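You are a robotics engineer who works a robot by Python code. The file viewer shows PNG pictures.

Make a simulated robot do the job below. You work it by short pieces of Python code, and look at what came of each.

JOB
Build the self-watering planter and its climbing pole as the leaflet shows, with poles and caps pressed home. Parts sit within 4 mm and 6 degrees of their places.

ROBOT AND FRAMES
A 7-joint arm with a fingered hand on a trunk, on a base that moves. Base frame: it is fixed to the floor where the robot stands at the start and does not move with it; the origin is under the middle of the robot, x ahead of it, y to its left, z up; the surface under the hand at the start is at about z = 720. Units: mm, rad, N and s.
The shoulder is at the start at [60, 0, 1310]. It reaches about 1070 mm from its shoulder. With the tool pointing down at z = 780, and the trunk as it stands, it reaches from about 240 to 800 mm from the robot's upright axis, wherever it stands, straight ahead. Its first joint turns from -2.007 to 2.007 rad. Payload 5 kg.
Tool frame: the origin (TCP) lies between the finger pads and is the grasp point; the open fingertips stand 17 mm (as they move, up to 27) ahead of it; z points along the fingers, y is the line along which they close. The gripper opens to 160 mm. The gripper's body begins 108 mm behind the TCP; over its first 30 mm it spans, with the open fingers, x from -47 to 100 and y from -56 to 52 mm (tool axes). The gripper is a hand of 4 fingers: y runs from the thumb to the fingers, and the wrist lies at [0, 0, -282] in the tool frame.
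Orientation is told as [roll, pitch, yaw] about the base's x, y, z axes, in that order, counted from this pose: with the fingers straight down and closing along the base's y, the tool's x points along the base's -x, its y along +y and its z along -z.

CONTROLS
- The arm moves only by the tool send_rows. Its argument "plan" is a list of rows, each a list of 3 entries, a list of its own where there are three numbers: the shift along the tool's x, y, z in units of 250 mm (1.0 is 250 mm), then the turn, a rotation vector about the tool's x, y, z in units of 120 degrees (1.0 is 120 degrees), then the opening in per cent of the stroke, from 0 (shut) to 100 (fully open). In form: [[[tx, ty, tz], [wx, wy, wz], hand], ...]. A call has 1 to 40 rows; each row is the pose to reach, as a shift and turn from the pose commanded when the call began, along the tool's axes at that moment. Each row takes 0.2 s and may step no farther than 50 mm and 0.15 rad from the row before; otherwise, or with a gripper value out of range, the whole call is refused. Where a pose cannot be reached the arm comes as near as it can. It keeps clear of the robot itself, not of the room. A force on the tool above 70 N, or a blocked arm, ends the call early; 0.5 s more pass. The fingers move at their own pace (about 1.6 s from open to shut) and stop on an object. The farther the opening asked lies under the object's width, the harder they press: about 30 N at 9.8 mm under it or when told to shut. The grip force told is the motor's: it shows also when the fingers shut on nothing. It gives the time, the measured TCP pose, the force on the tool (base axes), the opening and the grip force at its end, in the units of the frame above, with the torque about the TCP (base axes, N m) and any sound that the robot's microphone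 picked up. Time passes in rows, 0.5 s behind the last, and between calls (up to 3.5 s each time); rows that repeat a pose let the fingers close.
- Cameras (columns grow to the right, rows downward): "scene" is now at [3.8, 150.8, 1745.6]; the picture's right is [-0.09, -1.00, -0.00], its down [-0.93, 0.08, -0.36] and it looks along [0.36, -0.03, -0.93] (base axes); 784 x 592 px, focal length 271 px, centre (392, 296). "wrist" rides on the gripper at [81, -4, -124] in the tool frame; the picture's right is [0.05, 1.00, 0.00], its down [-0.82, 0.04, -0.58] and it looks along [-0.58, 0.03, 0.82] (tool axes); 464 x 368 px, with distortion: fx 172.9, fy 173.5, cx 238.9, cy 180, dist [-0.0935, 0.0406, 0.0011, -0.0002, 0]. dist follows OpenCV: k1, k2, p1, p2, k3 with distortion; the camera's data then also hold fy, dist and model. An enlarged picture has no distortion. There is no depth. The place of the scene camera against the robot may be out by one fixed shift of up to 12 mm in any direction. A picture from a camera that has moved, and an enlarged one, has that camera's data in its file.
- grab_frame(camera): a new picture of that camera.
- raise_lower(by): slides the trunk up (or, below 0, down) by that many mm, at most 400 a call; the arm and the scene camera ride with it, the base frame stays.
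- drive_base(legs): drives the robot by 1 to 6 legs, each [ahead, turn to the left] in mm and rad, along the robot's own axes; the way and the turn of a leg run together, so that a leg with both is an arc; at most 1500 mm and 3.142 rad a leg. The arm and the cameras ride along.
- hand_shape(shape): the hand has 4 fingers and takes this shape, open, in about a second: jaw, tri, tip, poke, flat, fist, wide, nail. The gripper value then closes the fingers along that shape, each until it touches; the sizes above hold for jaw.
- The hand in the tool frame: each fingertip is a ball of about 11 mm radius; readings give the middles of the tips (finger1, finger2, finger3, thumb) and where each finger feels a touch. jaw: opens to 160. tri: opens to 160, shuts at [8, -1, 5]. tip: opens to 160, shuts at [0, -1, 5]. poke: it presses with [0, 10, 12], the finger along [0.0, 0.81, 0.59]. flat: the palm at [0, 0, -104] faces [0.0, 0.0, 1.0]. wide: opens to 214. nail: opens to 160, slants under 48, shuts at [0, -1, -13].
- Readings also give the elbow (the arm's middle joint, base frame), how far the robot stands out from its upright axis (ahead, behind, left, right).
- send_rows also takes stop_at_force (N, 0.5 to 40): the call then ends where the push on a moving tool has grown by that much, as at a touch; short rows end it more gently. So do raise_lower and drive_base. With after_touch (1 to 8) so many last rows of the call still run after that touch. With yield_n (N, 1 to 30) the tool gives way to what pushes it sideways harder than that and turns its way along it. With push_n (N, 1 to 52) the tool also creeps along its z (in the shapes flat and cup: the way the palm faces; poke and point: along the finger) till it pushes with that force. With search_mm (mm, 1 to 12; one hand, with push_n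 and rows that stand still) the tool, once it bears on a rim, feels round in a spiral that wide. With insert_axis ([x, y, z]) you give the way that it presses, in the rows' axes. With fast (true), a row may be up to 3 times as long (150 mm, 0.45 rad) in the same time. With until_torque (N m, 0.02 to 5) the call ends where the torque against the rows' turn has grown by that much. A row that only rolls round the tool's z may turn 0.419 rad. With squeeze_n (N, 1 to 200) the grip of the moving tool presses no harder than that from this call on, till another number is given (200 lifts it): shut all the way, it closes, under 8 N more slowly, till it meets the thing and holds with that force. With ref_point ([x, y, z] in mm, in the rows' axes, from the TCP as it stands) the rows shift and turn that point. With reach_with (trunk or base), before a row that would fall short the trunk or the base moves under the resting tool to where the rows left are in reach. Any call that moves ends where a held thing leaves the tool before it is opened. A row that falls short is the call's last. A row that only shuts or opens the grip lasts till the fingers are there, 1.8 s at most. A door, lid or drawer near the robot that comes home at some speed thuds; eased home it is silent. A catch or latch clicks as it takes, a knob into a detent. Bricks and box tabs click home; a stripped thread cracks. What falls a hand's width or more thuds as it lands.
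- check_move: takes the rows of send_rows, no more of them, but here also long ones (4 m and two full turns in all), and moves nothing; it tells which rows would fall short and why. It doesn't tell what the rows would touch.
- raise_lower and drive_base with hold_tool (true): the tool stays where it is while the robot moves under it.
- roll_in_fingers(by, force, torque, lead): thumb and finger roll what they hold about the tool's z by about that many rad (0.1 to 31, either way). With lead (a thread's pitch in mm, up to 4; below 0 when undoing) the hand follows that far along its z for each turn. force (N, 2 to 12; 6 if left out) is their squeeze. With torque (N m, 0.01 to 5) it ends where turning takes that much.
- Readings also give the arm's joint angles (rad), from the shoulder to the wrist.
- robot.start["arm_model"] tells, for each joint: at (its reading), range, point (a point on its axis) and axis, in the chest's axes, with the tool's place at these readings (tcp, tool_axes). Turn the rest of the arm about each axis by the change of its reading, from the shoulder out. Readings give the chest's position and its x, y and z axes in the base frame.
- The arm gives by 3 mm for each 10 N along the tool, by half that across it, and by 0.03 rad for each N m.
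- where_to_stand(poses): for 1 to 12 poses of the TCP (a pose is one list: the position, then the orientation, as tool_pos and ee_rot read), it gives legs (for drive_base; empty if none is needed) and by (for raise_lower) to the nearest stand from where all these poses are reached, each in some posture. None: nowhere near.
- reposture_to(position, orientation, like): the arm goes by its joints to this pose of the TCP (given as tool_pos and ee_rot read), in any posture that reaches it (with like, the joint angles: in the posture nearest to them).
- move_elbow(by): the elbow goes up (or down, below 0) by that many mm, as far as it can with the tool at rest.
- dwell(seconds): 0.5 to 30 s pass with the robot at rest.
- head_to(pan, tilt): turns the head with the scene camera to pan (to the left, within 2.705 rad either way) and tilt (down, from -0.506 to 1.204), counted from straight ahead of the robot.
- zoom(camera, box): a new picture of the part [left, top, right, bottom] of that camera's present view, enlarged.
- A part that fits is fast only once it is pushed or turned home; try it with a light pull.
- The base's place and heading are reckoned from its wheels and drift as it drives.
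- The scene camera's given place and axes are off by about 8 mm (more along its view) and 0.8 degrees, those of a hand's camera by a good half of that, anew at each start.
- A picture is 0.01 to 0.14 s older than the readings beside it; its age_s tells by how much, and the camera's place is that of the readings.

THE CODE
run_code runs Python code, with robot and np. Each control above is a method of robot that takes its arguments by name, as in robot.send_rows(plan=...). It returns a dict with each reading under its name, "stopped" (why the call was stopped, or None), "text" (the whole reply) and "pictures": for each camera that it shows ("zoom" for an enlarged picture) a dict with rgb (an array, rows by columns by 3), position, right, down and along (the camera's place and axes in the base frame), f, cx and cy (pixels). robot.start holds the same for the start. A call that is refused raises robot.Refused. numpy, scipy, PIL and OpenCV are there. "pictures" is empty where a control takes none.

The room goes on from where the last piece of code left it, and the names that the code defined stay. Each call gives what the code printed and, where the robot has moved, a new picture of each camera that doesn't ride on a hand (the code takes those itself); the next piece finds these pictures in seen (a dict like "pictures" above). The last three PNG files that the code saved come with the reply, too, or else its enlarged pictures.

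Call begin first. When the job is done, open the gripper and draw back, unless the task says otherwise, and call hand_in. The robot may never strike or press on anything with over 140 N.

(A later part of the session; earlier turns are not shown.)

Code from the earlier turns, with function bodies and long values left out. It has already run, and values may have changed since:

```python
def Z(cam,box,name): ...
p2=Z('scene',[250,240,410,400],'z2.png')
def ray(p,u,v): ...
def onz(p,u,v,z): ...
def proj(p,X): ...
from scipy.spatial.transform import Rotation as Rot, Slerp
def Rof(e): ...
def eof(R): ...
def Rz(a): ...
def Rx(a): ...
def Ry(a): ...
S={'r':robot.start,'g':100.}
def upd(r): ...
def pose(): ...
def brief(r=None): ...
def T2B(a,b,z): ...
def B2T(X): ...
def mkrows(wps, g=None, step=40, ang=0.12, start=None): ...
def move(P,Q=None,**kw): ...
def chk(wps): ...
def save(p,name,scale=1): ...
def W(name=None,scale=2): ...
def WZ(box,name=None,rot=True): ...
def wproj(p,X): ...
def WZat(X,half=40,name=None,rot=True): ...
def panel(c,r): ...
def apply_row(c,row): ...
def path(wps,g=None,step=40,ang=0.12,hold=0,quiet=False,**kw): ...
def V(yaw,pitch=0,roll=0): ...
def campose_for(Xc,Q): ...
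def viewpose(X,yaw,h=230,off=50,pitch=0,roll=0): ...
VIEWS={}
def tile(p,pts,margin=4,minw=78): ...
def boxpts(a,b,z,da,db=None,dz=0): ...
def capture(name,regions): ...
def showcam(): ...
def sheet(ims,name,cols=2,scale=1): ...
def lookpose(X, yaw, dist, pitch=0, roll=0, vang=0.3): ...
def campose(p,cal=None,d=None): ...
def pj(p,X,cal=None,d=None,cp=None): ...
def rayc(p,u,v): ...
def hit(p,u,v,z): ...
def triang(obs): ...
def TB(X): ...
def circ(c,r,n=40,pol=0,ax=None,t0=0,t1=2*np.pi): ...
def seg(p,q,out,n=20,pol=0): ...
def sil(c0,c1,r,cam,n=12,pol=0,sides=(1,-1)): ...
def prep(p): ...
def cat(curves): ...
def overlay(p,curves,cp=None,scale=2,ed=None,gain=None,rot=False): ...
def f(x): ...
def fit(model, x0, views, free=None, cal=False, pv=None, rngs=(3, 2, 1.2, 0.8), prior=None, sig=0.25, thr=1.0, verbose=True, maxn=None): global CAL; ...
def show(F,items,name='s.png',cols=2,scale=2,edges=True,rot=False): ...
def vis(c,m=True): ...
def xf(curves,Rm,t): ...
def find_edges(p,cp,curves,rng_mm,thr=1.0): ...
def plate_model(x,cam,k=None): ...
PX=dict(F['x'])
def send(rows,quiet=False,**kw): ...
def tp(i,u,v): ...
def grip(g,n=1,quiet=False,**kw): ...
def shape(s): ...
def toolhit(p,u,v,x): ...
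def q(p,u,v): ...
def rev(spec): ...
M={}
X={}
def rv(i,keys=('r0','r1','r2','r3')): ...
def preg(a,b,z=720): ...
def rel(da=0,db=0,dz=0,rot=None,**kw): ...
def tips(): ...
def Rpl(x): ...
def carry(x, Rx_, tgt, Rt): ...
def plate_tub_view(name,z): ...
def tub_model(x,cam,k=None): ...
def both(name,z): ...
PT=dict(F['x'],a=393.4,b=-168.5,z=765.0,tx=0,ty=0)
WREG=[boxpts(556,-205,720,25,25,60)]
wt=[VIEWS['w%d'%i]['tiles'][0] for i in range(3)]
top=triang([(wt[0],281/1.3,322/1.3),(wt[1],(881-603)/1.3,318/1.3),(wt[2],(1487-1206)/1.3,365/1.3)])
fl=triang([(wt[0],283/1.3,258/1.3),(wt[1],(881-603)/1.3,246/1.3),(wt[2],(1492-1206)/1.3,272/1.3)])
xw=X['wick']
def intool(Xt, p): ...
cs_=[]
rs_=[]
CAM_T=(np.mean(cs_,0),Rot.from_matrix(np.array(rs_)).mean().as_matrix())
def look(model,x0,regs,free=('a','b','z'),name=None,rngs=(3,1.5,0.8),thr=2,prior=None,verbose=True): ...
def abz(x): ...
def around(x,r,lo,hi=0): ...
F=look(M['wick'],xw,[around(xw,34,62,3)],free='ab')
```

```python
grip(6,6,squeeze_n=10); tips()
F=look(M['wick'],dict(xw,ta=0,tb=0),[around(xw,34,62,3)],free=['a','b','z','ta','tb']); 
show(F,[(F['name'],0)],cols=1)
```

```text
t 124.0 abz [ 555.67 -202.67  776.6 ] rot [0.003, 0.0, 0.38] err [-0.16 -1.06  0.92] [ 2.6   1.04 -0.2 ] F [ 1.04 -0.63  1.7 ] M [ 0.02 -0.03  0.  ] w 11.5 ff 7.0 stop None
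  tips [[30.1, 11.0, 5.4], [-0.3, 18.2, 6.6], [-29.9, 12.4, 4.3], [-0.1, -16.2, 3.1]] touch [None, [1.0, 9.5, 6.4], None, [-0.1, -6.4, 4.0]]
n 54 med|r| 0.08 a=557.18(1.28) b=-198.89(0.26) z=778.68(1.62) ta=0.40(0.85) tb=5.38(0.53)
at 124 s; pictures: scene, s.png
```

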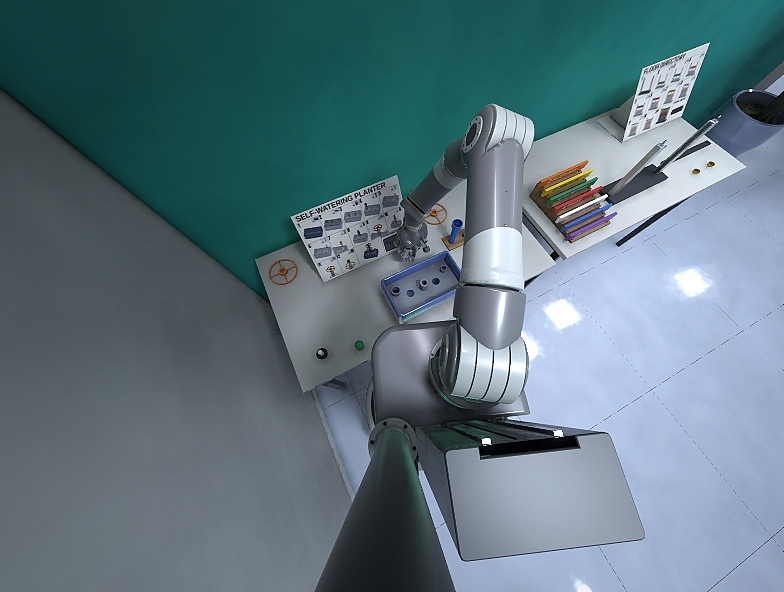

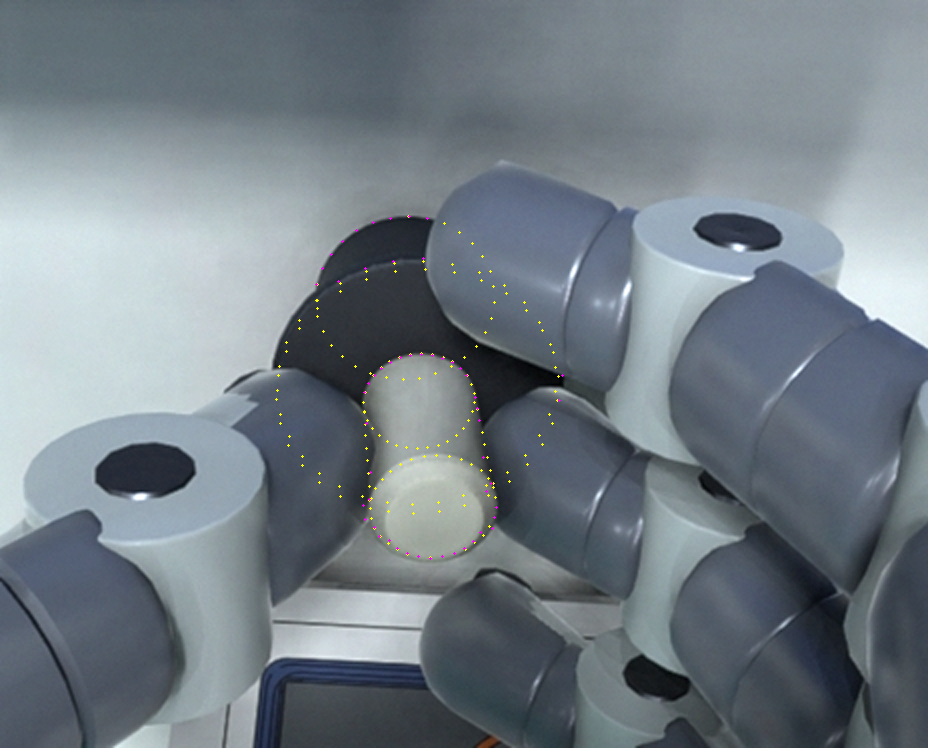

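```python
def Rax(x): return Ry(np.radians(x.get('ta',0)))@Rx(-np.radians(x.get('tb',0)))
def setax(x,ax):
    ax=ax/np.linalg.norm(ax); x['tb']=np.degrees(np.arcsin(ax[1])); x['ta']=np.degrees(np.arctan2(ax[0],ax[2])); return x
HELD={}
def hold_from(F):
    # store held part's reference point and axis in the camera frame
    c,Rc=campose(F['p']); x=F['x']; HELD.update(pt=Rc.T@(TB(abz(x))-c),ax=Rc.T@TB(Rax(x)[:,2]),x=dict(x),model=F['model'])
    print('  held: ref in tool',CAM_T[0]+CAM_T[1]@HELD['pt'],'axis in tool (deg)',np.degrees(-(CAM_T[1]@HELD['ax'])[:2]))
def held_x(p=None):
    if p is None: P,Q=S['cmd']; c=P+Q@CAM_T[0]; Rc=Q@CAM_T[1]
    else: c,Rc=campose(p)
    x=dict(HELD['x']); x['a'],x['b'],x['z']=B2T(c+Rc@HELD['pt']); return setax(x,B2T(Rc@HELD['ax']))
def pose_for(tgt,yaw,lean=(0,0)):
    # tool pose that puts the held part's reference point at tgt with its axis upright
    Q=V(yaw); pt=CAM_T[0]+CAM_T[1]@HELD['pt']; ax=Q@CAM_T[1]@HELD['ax']
    up=TB([np.tan(np.radians(lean[0])),np.tan(np.radians(lean[1])),1]); up/=np.linalg.norm(up)
    w=np.cross(ax,up); Q=Rot.from_rotvec(w/np.linalg.norm(w)*np.arcsin(np.linalg.norm(w))).as_matrix()@Q
    return TB(tgt)-Q@pt,Q
hold_from(F)
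rel(dz=30,step=8,quiet=True); rel(dz=90,step=25,hold=1); tips()
xh=held_x(W()); F=look(M['wick'],xh,[around(xh,30,62,3)],free=['a','b','z','ta','tb'],prior=dict(z=(xh['z']+1,1.0))); hold_from(F)
show(F,[(F['name'],0)],cols=1)
def hole(u,v,h=0,x=None):
    x=x or PT; return Rpl(x)@np.array([u,v,h])+abz(x)
HR=hole(0,-PX['hd']); HL=hole(0,PX['hd']); print(HR,HL)
def chk(wps):
    r=robot.check_move(plan=mkrows(wps,step=100,ang=0.3,start=S['cmd'])); print(r['text']); return r
chk([pose_for(HR+[0,0,130],1.36),pose_for(HR+[0,0,31],1.36)])
```

```text
held: ref in tool [-1.2   2.81 -2.78] axis in tool (deg) [ 0.45 -5.45]
t 126.8 abz [ 555.7  -203.65  895.7 ] rot [-0.002, -0.001, 0.382] err [-0.3  -1.61 -0.11] [-1.9  -1.19  1.47] F [-0.09  0.04  0.3 ] M [0.01 0.05 0.01] w 10.9 ff 4.4 stop None
  tips [[29.8, 12.8, 6.4], [0.2, 16.6, 6.7], [-30.4, 13.5, 6.4], [-0.1, -18.2, 3.9]] touch [None, [1.1, 8.4, 6.1], None, [0.4, -6.9, 3.8]]
n 61 med|r| 0.08 a=555.22(0.70) b=-200.67(0.24) z=899.08(0.86) ta=0.02(0.60) tb=2.04(0.52)
  held: ref in tool [-0.04  1.14 -3.81] axis in tool (deg) [-0.01 -2.11]
[ 392.75 -226.29  765.  ] [ 394.05 -110.71  765.  ]
every row is in reach
fingertips at the last pose, as now bent (base frame): [[441.0, -95.0, 787.0], [432.0, -67.0, 786.0], [430.0, -36.0, 787.0], [467.0, -61.0, 787.0]]
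at 127 s; pictures: scene, s.png
```

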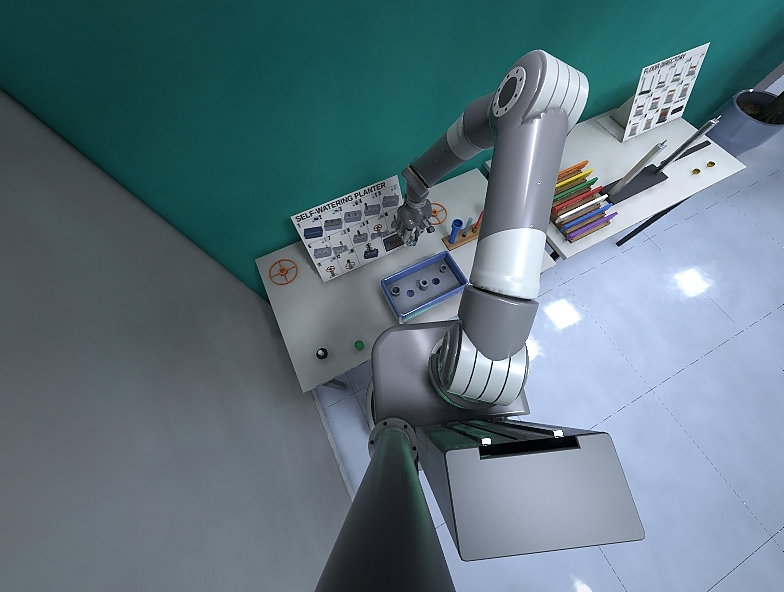

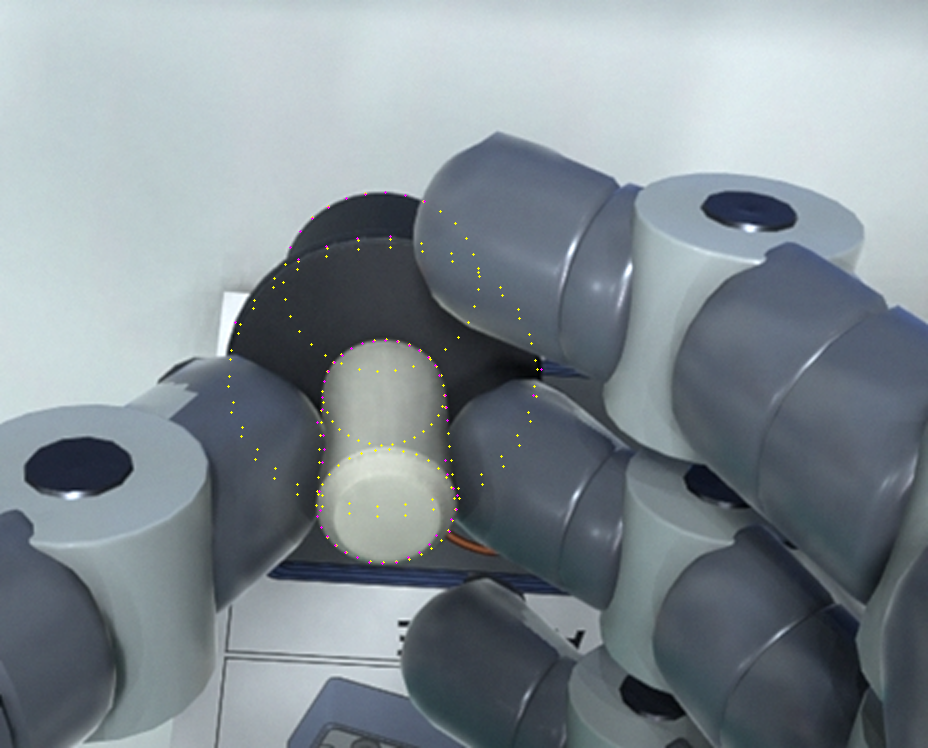

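```python
YW=1.72
chk([pose_for(HR+[0,0,130],YW),pose_for(HR+[0,0,31],YW)])
path([pose_for([430,-220,900],0.9),pose_for(HR+[0,0,130],YW)],step=30,ang=0.1,quiet=True)
move(*pose_for(HR+[0,0,85],YW),step=15,hold=2); print(S['r']['joint angles']); tips()
def pregs(x=None):
    x=x or PT; return [boxpts(*hole(0,0,0),20,20,46),boxpts(*hole(PX['u1'],PX['v1']),16,16,26),boxpts(*hole(PX['u2'],PX['v2']),21,21,26),boxpts(*HR,20,20,2),boxpts(*HL,20,20,2)]
def inview(p,reg):
    uv=pj(p,reg.mean(0)); return 5<uv[0]<459 and 5<uv[1]<300
def rel_look(lo,r,name=None,hp=None,plate_free=('a','b','z'),rng=3,hfree=('a','b','z','ta','tb'),hi=3,upd_hold=True):
    name=name or 'v%d'%len(VIEWS); p=W(); xh=held_x(p)
    regs=[around(xh,r,lo,hi)]+[g for g in pregs() if inview(p,g)]
    v=capture(name,regs)
    pr=dict(z=(xh['z'],0.7)); pr.update(hp or {})
    Fh=fit(HELD['model'],xh,{name:v['tiles'][:1]},free=list(hfree),rngs=(rng,1.5,0.8),thr=2,prior={k:w for k,w in pr.items() if k in hfree}); Fh['p']=v['tiles'][0]; Fh['name']=name
    Fp=fit(plate_model,PT,{name:v['tiles'][1:]},free=list(plate_free),rngs=(3,1.5,0.8),thr=2.5,prior=dict(z=(PT['z'],1.0))); Fp['name']=name
    if upd_hold: hold_from(Fh)
    return Fh,Fp
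def show2(Fs,scale=1.3,cols=3,name='s.png',maxn=6):
    ims=[]
    for F in Fs:
        k=F['name']
        for i,p in enumerate(F['views'][k]):
            cp=campose(p,F['cal'],F['D'][k]); ims.append(overlay(p,F['model'](F['x'],B2T(cp[0]),k),cp,scale,F['E'][k][i]))
    sheet(ims[:maxn],name,cols)
Fh,Fp=rel_look(62,30)
def bottom(x,L): return abz(x)-Rax(x)[:,2]*L
print('bottom - hole',bottom(Fh['x'],60)-hole(0,-PX['hd'],0,Fp['x']))
show2([Fh,Fp])
```

```text
every row is in reach
fingertips at the last pose, as now bent (base frame): [[453.0, -96.0, 787.0], [434.0, -72.0, 786.0], [422.0, -45.0, 787.0], [465.0, -54.0, 787.0]]
t 132.1 abz [ 393.73 -225.53  845.  ] rot [0.035, -0.001, 2.097] err [-0.01  0.65 -1.15] [ 1.93 -1.02 -3.  ] F [ 0.13 -0.48 -0.8 ] M [ 0.03 -0.01  0.01] w 10.9 ff 5.0 stop None
[0.574, 0.997, 0.443, 2.143, -1.51, 0.463, -2.721]
  tips [[30.6, 11.4, 5.5], [0.0, 16.8, 5.5], [-30.4, 13.5, 6.4], [-0.1, -18.2, 3.9]] touch [None, [0.9, 7.7, 5.5], None, [0.9, -6.5, 4.2]]
n 60 med|r| 0.07 a=393.65(0.25) b=-225.15(0.53) z=848.66(0.63) ta=-0.09(0.52) tb=0.22(0.61)
n 379 med|r| 0.07 a=394.35(0.05) b=-169.74(0.10) z=764.97(0.12)
  held: ref in tool [-0.35  0.9  -3.8 ] axis in tool (deg) [ 0.35 -2.08]
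bottom - hole [ 0.04  2.15 23.69]
at 132 s; pictures: scene, s.png
```

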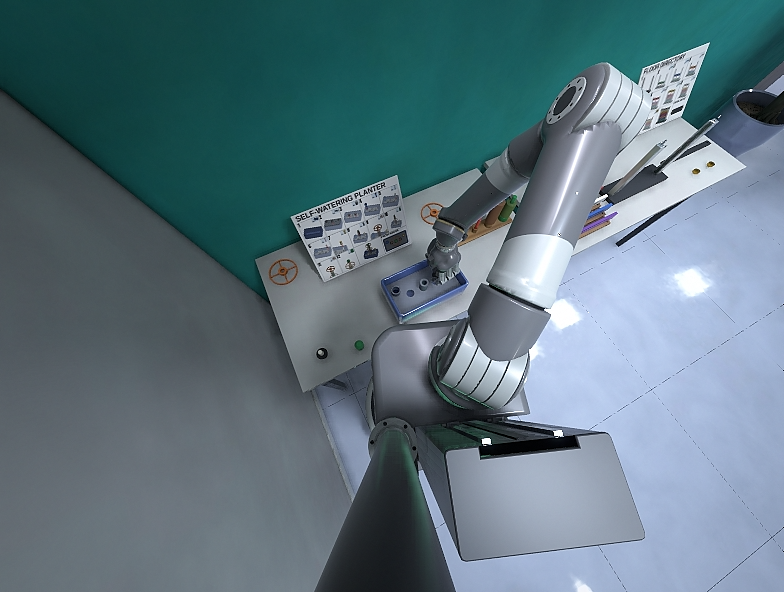

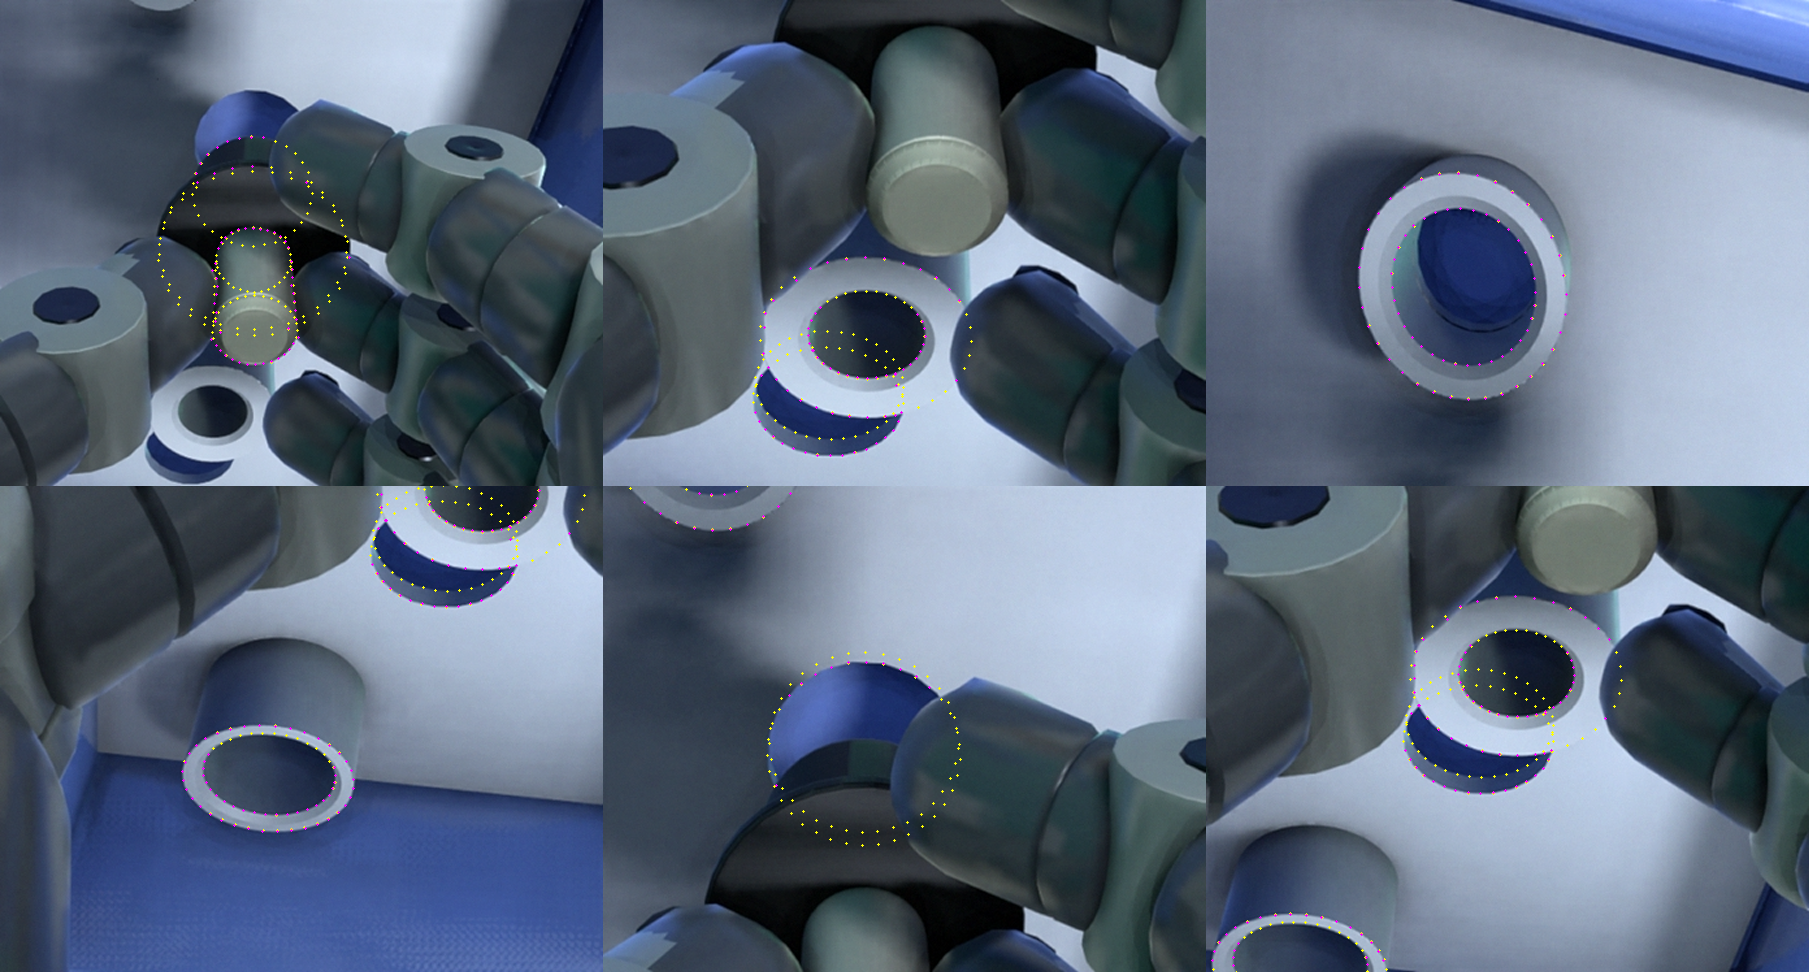

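```python
e=bottom(Fh['x'],60)-hole(0,-PX['hd'],0,Fp['x'])
rel(-e[0],-e[1],-e[2]+12,step=6,quiet=True); rel(dz=-9,step=3,hold=2,stop_at_force=2)
Fh,Fp=rel_look(62,30)
e=bottom(Fh['x'],60)-hole(0,-PX['hd'],0,Fp['x']); print('bottom - hole',e); tips()
show2([Fh,Fp],maxn=3)
```

```text
t 134.1 abz [ 394.96 -227.31  825.7 ] rot [0.035, -0.001, 2.097] err [1.49 0.74 0.49] [ 1.24 -0.65 -1.92] F [0.45 1.11 0.4 ] M [0.01 0.01 0.  ] w 10.3 ff 2.4 stop None
n 63 med|r| 0.06 a=392.71(0.24) b=-227.32(0.51) z=828.30(0.62) ta=-0.62(0.49) tb=0.08(0.56)
n 360 med|r| 0.08 a=393.31(0.06) b=-169.91(0.11) z=764.66(0.12)
  held: ref in tool [-0.03  1.05 -3.81] axis in tool (deg) [ 0.17 -2.56]
bottom - hole [0.7  0.3  3.65]
  tips [[30.0, 13.1, 5.8], [0.0, 17.4, 6.7], [-30.4, 13.5, 6.4], [-0.1, -19.2, 4.3]] touch [None, [1.4, 7.7, 6.4], None, [-0.4, -6.6, 4.9]]
at 134 s; pictures: scene, s.png
```

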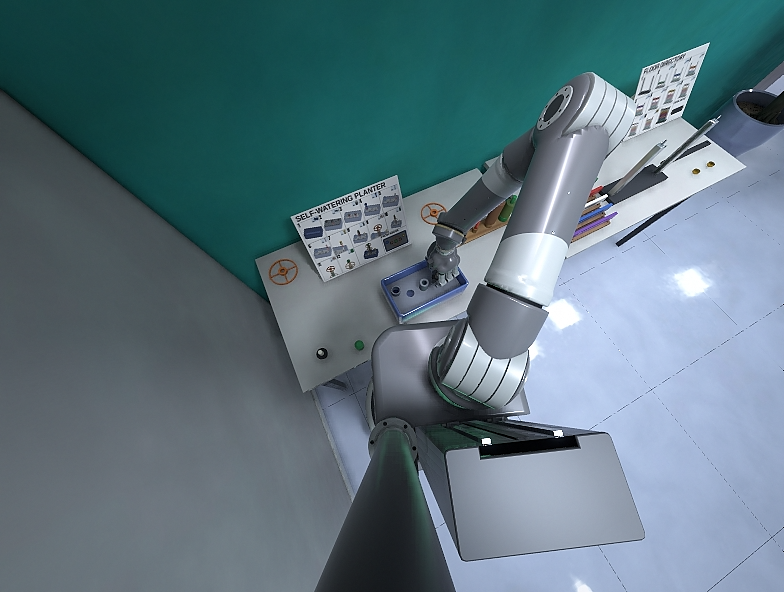

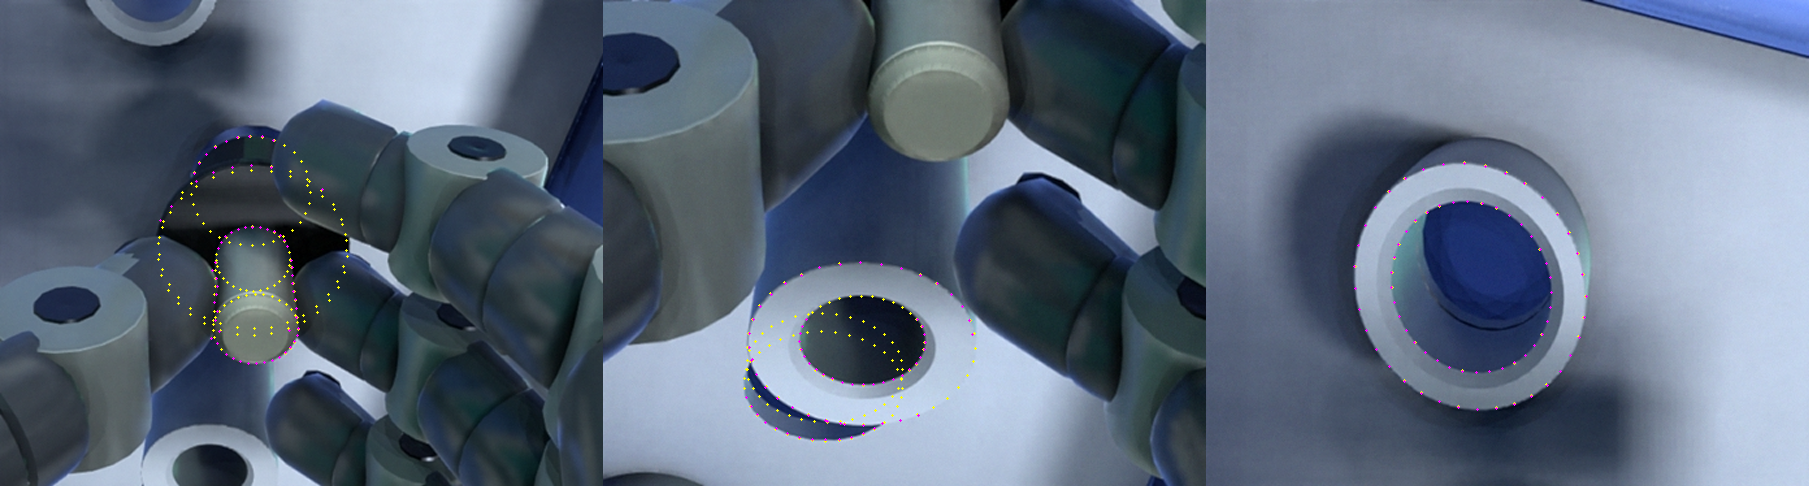

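```python
rel(-0.4,-0.2,-10,step=2,hold=2,stop_at_force=2)
Fh,Fp=rel_look(62,30)
e=bottom(Fh['x'],60)-hole(0,-PX['hd'],0,Fp['x']); print('bottom - hole',e); tips()
show2([Fh,Fp],maxn=3)
```

```text
t 135.9 abz [ 393.7  -227.78  816.9 ] rot [0.035, -0.001, 2.097] err [0.33 0.33 1.59] [ 0.99 -0.52 -1.54] F [ 0.07  0.19 -0.5 ] M [ 0.02 -0.02  0.02] w 10.3 ff 2.5 stop None
n 65 med|r| 0.16 a=392.34(0.25) b=-228.07(0.54) z=818.63(0.63) ta=-0.65(0.54) tb=-2.18(0.63)
n 359 med|r| 0.08 a=393.74(0.06) b=-169.16(0.11) z=764.99(0.12)
  held: ref in tool [ 0.63  1.1  -4.02] axis in tool (deg) [-1.98 -3.  ]
bottom - hole [-0.07  1.17 -6.31]
  tips [[30.0, 13.1, 5.8], [0.0, 17.4, 6.7], [-30.4, 13.5, 6.4], [-0.1, -19.2, 4.3]] touch [None, [0.8, 7.3, 6.2], None, [0.1, -7.4, 4.5]]
at 136 s; pictures: scene, s.png
```

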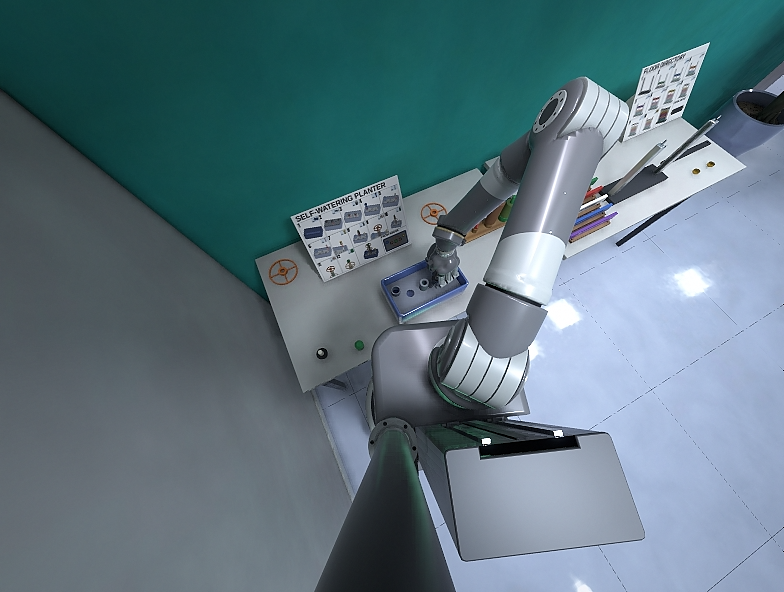

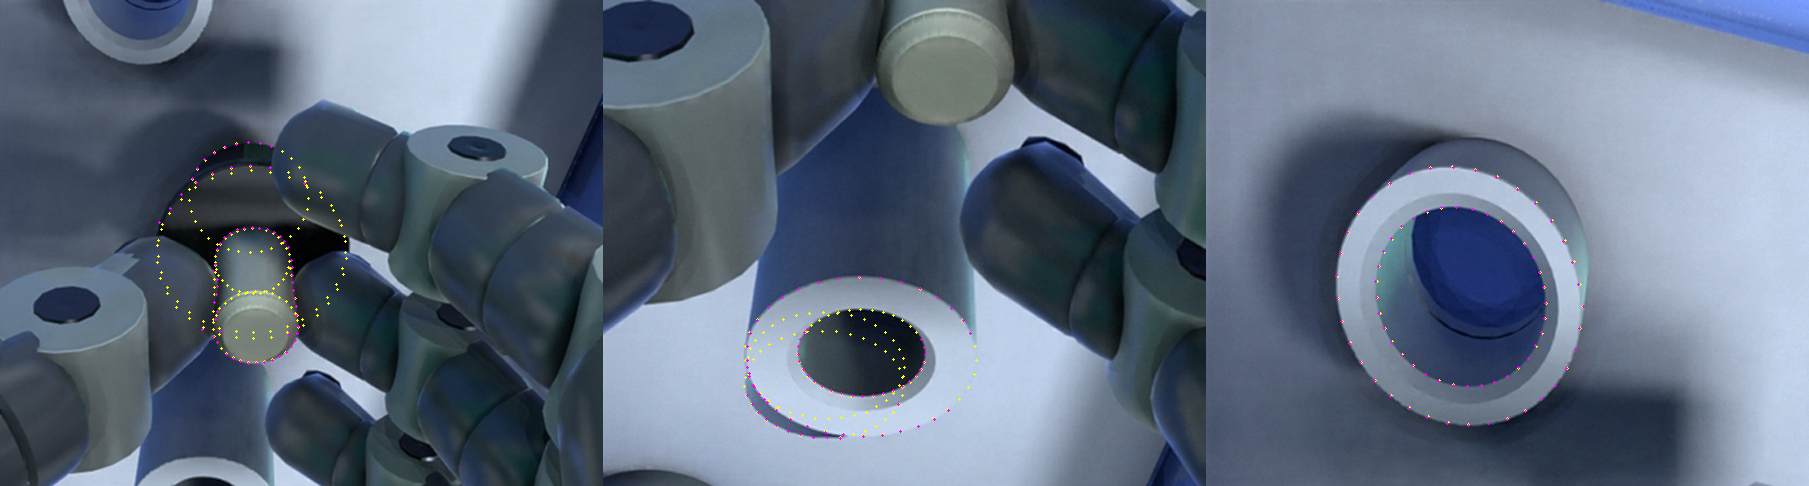

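```python
rel(0.3,0.4,-24.5,step=2.5,hold=2,stop_at_force=2); tips(); print(S['r'].get('mean force'))
M['wicktop']=rev(lambda x:[('r',-1.5,x['r'],'far'),('c',-x['H']+2,-4,x['r'],8),('r',-x['H'],x['r'],'near'),('r',-x['H']-0.7,x['R'],'far'),('r',-x['H']-x['t'],x['R'],'near')])
HELD['model']=M['wicktop']
Fh,Fp=rel_look(35,30)
print('top - hole',abz(Fh['x'])-hole(0,-PX['hd'],0,Fp['x']))
show2([Fh,Fp],maxn=3); W('w.png');
```

```text
t 138.7 abz [ 392.66 -226.07  789.9 ] rot [0.035, 0.0, 2.097] err [-1.08  1.57 -1.23] [-0.07 -0.92 -1.23] F [-0.72  0.07  1.6 ] M [ 0.   -0.02 -0.01] w 10.3 ff 2.6 stop stopped in row 11: the force on the tool changed by as much as was asked; the commanded pose now lies on the row's line, as far along as the tool got
   >> stopped in row 11: the force on the tool changed by as much as was asked; the commanded pose now lies on the row's line, as far along as the tool got
  tips [[30.0, 13.1, 5.8], [0.0, 17.4, 6.7], [-30.4, 13.5, 6.4], [-0.4, -17.9, 4.4]] touch [None, [1.4, 8.7, 5.9], None, [0.4, -7.3, 5.3]]
None
n 56 med|r| 0.10 a=391.31(0.30) b=-226.27(0.66) z=794.99(0.64) ta=-0.50(0.83) tb=1.23(1.24)
n 320 med|r| 0.11 a=393.01(0.07) b=-169.41(0.12) z=764.88(0.11)
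  held: ref in tool [-0.58  1.04 -3.79] axis in tool (deg) [ 1.31 -2.3 ]
top - hole [-1.05  0.93 30.12]
at 139 s; pictures: scene, s.png, w.png
```

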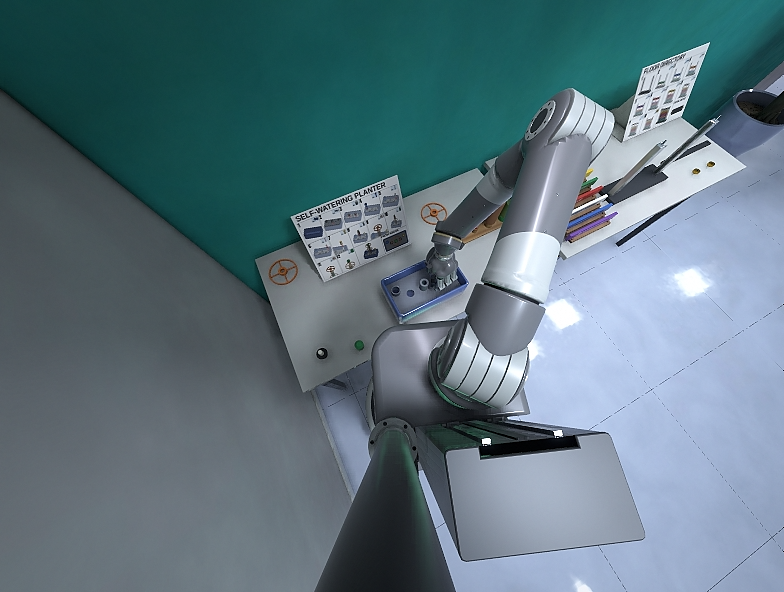

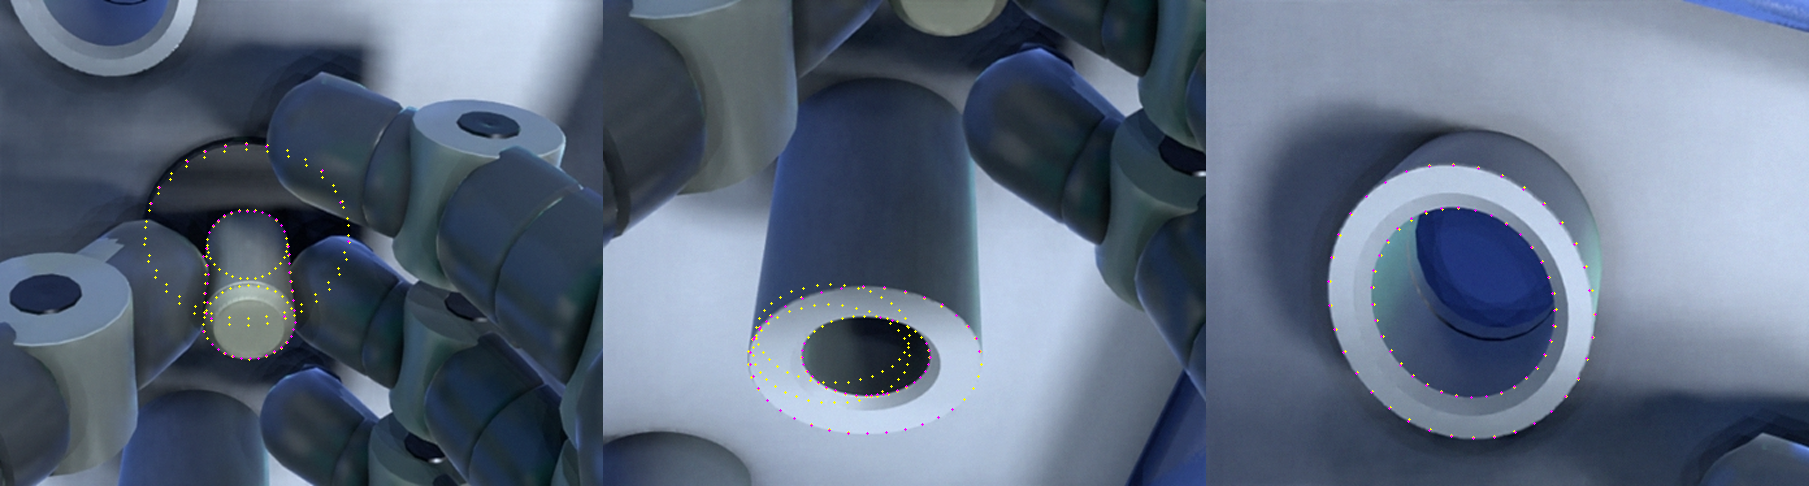

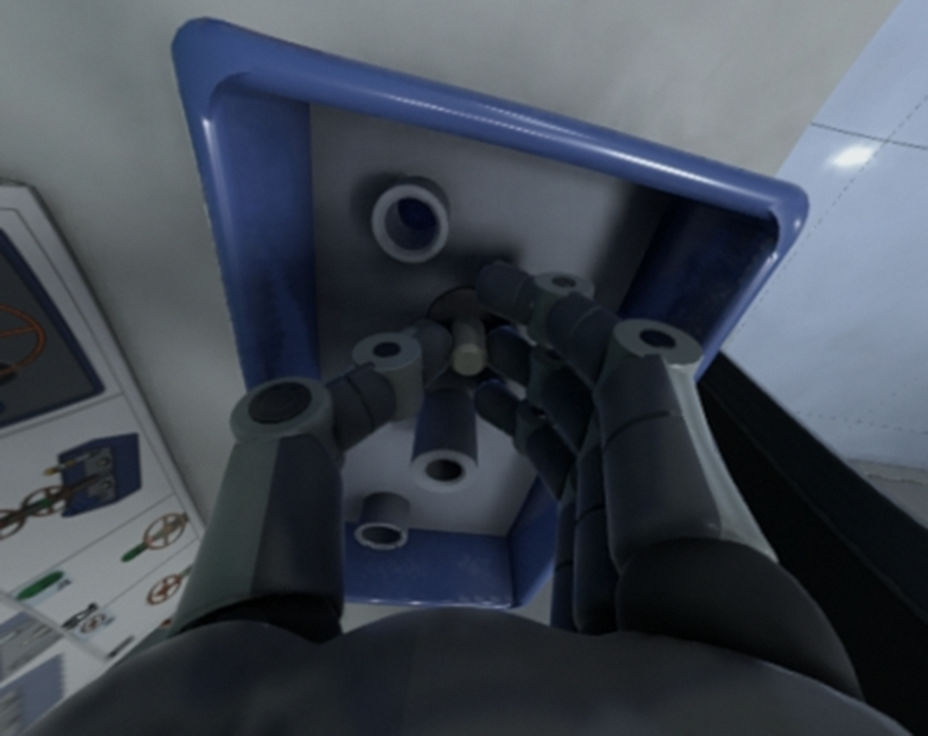

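```python
grip(17,2); rel(dz=50,step=10,quiet=True,stop_at_force=4); rel(dz=70,step=25,quiet=True)
path([(T2B(400,0,910),V(0.7)),(T2B(370,290,900),V(0)),(T2B(345,290,850),V(0))],g=28,step=35,hold=1); print(S['r']['joint angles'])
p=W('w.png'); print(B2T(onz(p2,357,416,780.4)))
```

```text
t 140.1 abz [ 392.66 -226.07  789.8 ] rot [0.035, -0.001, 2.097] err [ 0.   0.  -0.1] [0.86 0.5  0.  ] F [-0.04 -0.63 -0.4 ] M [ 0.   -0.05  0.01] w 25.9 ff 0.1 stop None
t 148.2 abz [346.58 291.33 850.9 ] rot [0.0, -0.001, 0.379] err [1.58 1.33 0.9 ] [ 0.37 -0.93 -1.  ] F [-0.02  0.76 -0.3 ] M [-0.06 -0.01  0.03] w 43.9 ff 0.1 stop None
[-0.6, 1.087, 0.642, 2.082, -1.628, 0.651, 0.26]
[317.4  290.99 780.4 ]
at 148 s; pictures: scene, w.png
```

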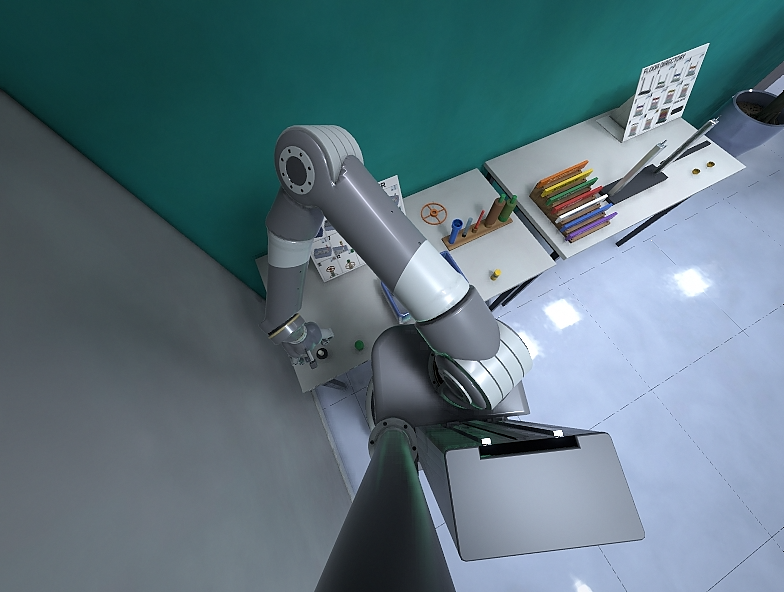

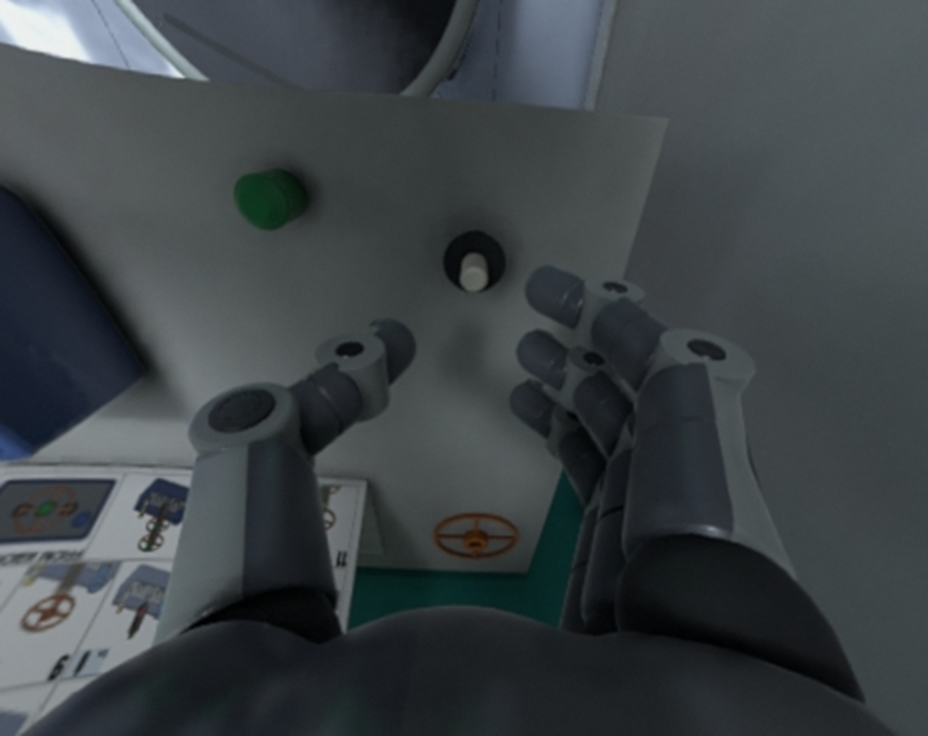

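```python
h=hit(p,473/2,281/2,780.4); xw=dict(X['wick'],a=h[0],b=h[1])
F=look(M['wick'],xw,[around(xw,24,62,3)],free='ab',rngs=(4,2,0.8)); xw=F['x']
Qg=V(0,0,0.045)
def at(Xt,Q,off): return TB(Xt)-Q@np.array(off,float),Q
move(*at(abz(xw),Qg,[0,-0.7,35]),step=20,hold=1)
F=look(M['wick'],xw,[around(xw,24,62,3)],free='ab'); print('in tool',intool(abz(F['x']),F['p'])); xw=F['x']
move(*at(abz(xw),Qg,[0,-0.7,-5]),step=6,hold=1,stop_at_force=4)
F=look(M['wick'],xw,[around(xw,34,62,3)],free='ab'); it=intool(abz(F['x']),F['p']); print('in tool',it); tips()
show2([F],cols=1,scale=1.6)
```

```text
n 83 med|r| 0.10 a=339.86(0.13) b=294.74(0.11)
t 149.0 abz [342.63 293.55 816.2 ] rot [0.043, -0.001, 0.378] err [ 2.76 -0.31  0.8 ] [-1.49 -1.67 -2.  ] F [-0.56  0.76  0.4 ] M [-0.01 -0.02 -0.01] w 44.2 ff 0.0 stop None
n 83 med|r| 0.12 a=340.84(0.14) b=292.18(0.12)
in tool [ 1.21 -2.45 35.87]
t 151.3 abz [342.31 291.96 775.7 ] rot [0.043, -0.001, 0.379] err [ 1.47 -1.14  0.26] [-1.49 -1.67 -1.  ] F [-0.09  0.58 -0.4 ] M [-0.02 -0.    0.04] w 44.2 ff 0.1 stop None
n 83 med|r| 0.19 a=339.72(0.18) b=293.04(0.11)
in tool [ 1.9   0.27 -4.43]
  tips [[29.3, 33.1, 6.1], [-0.1, 33.4, 5.6], [-29.6, 32.7, 6.7], [-0.5, -34.6, 3.8]] touch None
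at 151 s; pictures: scene, s.png
```

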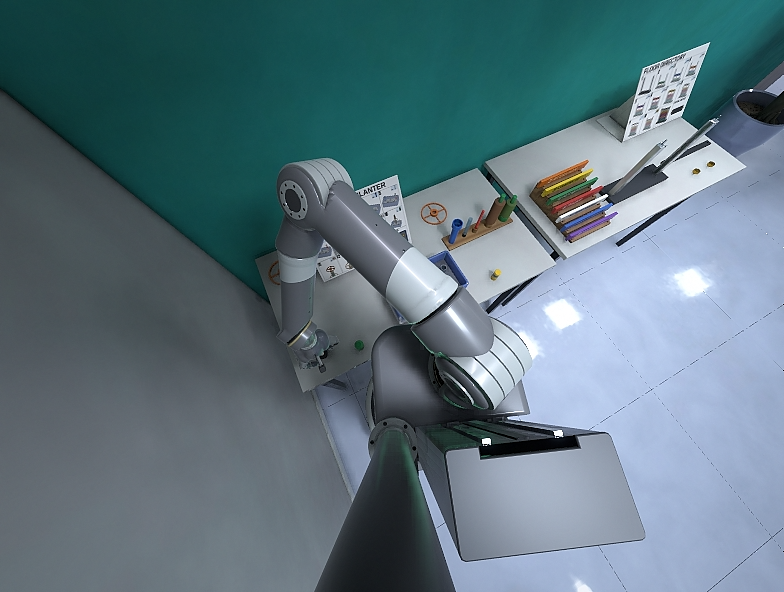

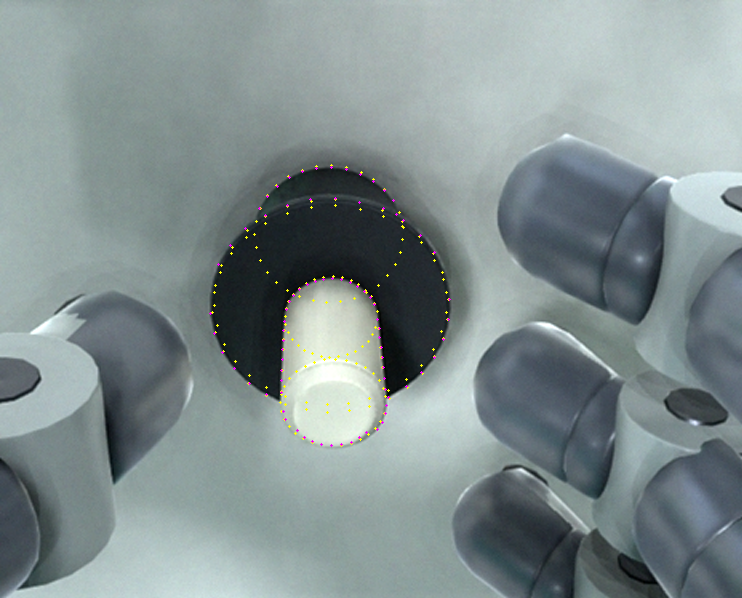

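```python
def trel(dx=0,dy=0,dz=0,**kw):
    P,Q=S['cmd']; return move(P+Q@np.array([dx,dy,dz],float),Q,**kw)
trel(1.6,0.4,0,hold=1)
F=look(M['wick'],xw,[around(xw,34,62,3)],free='ab'); it=intool(abz(F['x']),F['p']); print('in tool',it)
grip(5,6,squeeze_n=10); tips()
F=look(M['wick'],dict(F['x'],ta=0,tb=0),[around(xw,34,62,3)],free=['a','b','z','ta','tb'],prior=dict(z=(780.4,0.7))); hold_from(F)
rel(dz=30,step=8,quiet=True); rel(dz=95,step=25,hold=1); tips()
xh=held_x(W()); F=look(M['wick'],xh,[around(xh,30,62,3)],free=['a','b','z','ta','tb'],prior=dict(z=(xh['z'],0.7))); hold_from(F)
show2([F],cols=1,scale=1.6)
```

```text
t 151.8 abz [340.04 294.37 775.9 ] rot [0.043, -0.001, 0.379] err [0.51 1.1  0.39] [-1.19 -1.34 -0.8 ] F [-0.15  0.17 -0.5 ] M [-0.01 -0.02  0.01] w 44.2 ff 0.2 stop None
n 80 med|r| 0.15 a=339.14(0.16) b=292.44(0.12)
in tool [ 0.25 -0.62 -4.2 ]
t 153.9 abz [340.08 294.46 775.9 ] rot [0.043, -0.001, 0.379] err [0.44 0.97 0.31] [-0.95 -1.07 -0.64] F [-0.45 -0.04  0.7 ] M [ 0.01 -0.    0.  ] w 11.2 ff 9.8 stop None
  tips [[30.6, 13.0, 4.9], [-0.4, 19.2, 6.3], [-29.3, 10.6, 4.5], [-0.2, -16.2, 2.6]] touch [None, [0.3, 10.8, 4.5], None, [-0.1, -4.7, 5.9]]
n 67 med|r| 0.11 a=340.26(0.53) b=297.88(0.25) z=780.31(0.63) ta=0.30(0.51) tb=8.03(0.51)
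  held: ref in tool [-0.8   4.75 -3.86] axis in tool (deg) [  0.28 -10.48]
t 156.7 abz [339.73 292.77 900.4 ] rot [0.043, -0.003, 0.379] err [-0.07 -0.7  -0.24] [-0.02 -2.17 -0.21] F [ 0.63 -0.04 -0.1 ] M [ 0.01 -0.01  0.03] w 9.0 ff 4.9 stop None
  tips [[30.0, 13.6, 4.5], [-0.1, 16.3, 5.6], [-30.6, 11.4, 4.8], [0.0, -16.9, 4.4]] touch [None, [-0.1, 9.4, 5.8], None, [0.2, -6.6, 4.4]]
n 60 med|r| 0.14 a=341.07(0.59) b=295.53(0.24) z=904.20(0.66) ta=-0.14(0.56) tb=1.34(0.53)
  held: ref in tool [-0.14  1.82 -3.95] axis in tool (deg) [-0.11 -3.88]
at 157 s; pictures: scene, s.png
```

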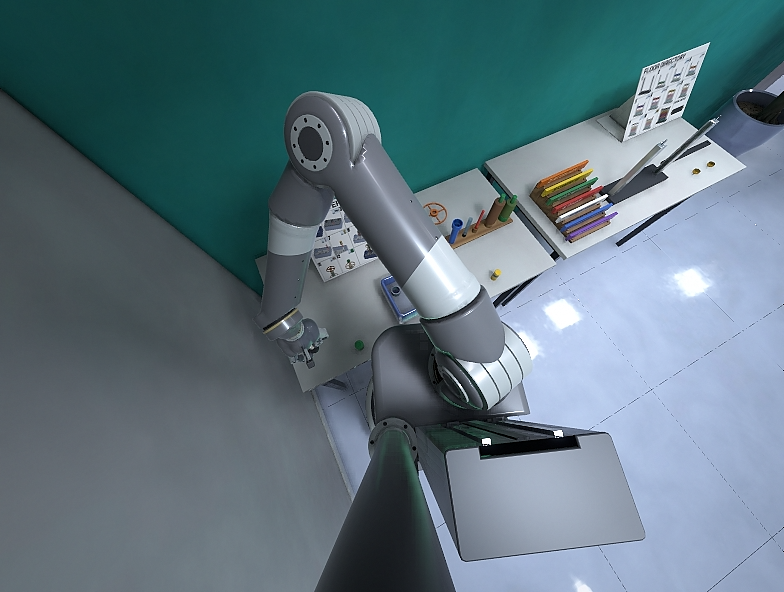

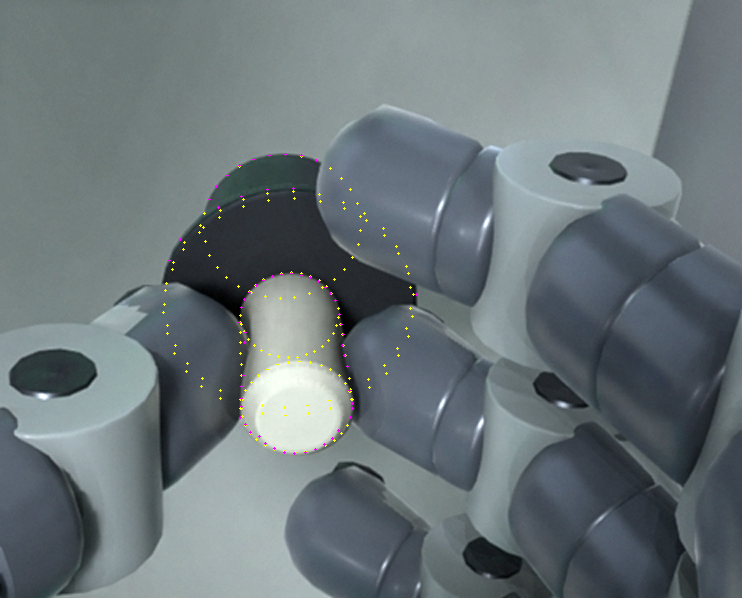

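```python
YW=1.42
path([pose_for([400,50,905],0.7),pose_for(HL+[0,0,135],YW)],step=30,ang=0.1,quiet=True)
move(*pose_for(HL+[0,0,85],YW),step=15,hold=2); print(S['r']['joint angles']); tips()
def plate_model2(x,cam,k=None):
    cs=plate_model(dict(x,noedge=1),cam,k)
    # curves: 0-2 right hole, 3-5 left hole, 6-7 centre, 8-9 small, 10-11 large
    return [c if i not in x.get('hide',()) else vis(c,False) for i,c in enumerate(cs)]
def rel_look(lo,r,name=None,hp=None,plate_free=('a','b','z'),rng=3,hfree=('a','b','z','ta','tb'),hi=3,upd_hold=True,use=(0,1,2,3,4)):
    name=name or 'v%d'%len(VIEWS); p=W(); xh=held_x(p)
    regs=[around(xh,r,lo,hi)]+[g for i,g in enumerate(pregs()) if i in use and inview(p,g)]
    v=capture(name,regs)
    pr=dict(z=(xh['z'],0.7)); pr.update(hp or {})
    Fh=fit(HELD['model'],xh,{name:v['tiles'][:1]},free=list(hfree),rngs=(rng,1.5,0.8),thr=2,prior={k:w for k,w in pr.items() if k in hfree}); Fh['p']=v['tiles'][0]; Fh['name']=name
    Fp=fit(plate_model2,PT,{name:v['tiles'][1:]},free=list(plate_free),rngs=(3,1.5,0.8),thr=2.5,prior=dict(z=(PT['z'],1.0))); Fp['name']=name
    if upd_hold: hold_from(Fh)
    return Fh,Fp
PT['hide']=(0,1,2)
Fh,Fp=rel_look(62,30,use=(0,1,2,4),rng=4)
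e=bottom(Fh['x'],60)-hole(0,PX['hd'],0,Fp['x']); print('bottom - hole',e)
show2([Fh,Fp])
```

```text
t 162.3 abz [ 394.99 -111.03  845.1 ] rot [0.074, 0.003, 1.805] err [-0.56  0.05 -0.84] [-2.48  5.88  4.92] F [ 0.46 -0.72 -1.2 ] M [0.03 0.02 0.01] w 9.1 ff 4.2 stop None
[0.323, 0.991, 0.452, 2.227, -1.574, 0.461, -2.077]
  tips [[30.0, 13.7, 4.3], [0.2, 17.8, 7.2], [-30.6, 11.2, 5.3], [0.0, -17.5, 4.5]] touch [None, [0.4, 8.5, 6.2], None, [-0.2, -6.1, 5.2]]
n 61 med|r| 0.11 a=392.77(0.26) b=-109.74(0.57) z=851.29(0.64) ta=-1.66(0.61) tb=-0.06(0.56)
n 123 med|r| 0.05 a=393.18(0.09) b=-168.52(0.14) z=766.64(0.52)
  held: ref in tool [-0.1   2.73 -4.02] axis in tool (deg) [-0.32 -5.96]
bottom - hole [ 0.68  1.04 24.67]
at 162 s; pictures: scene, s.png
```

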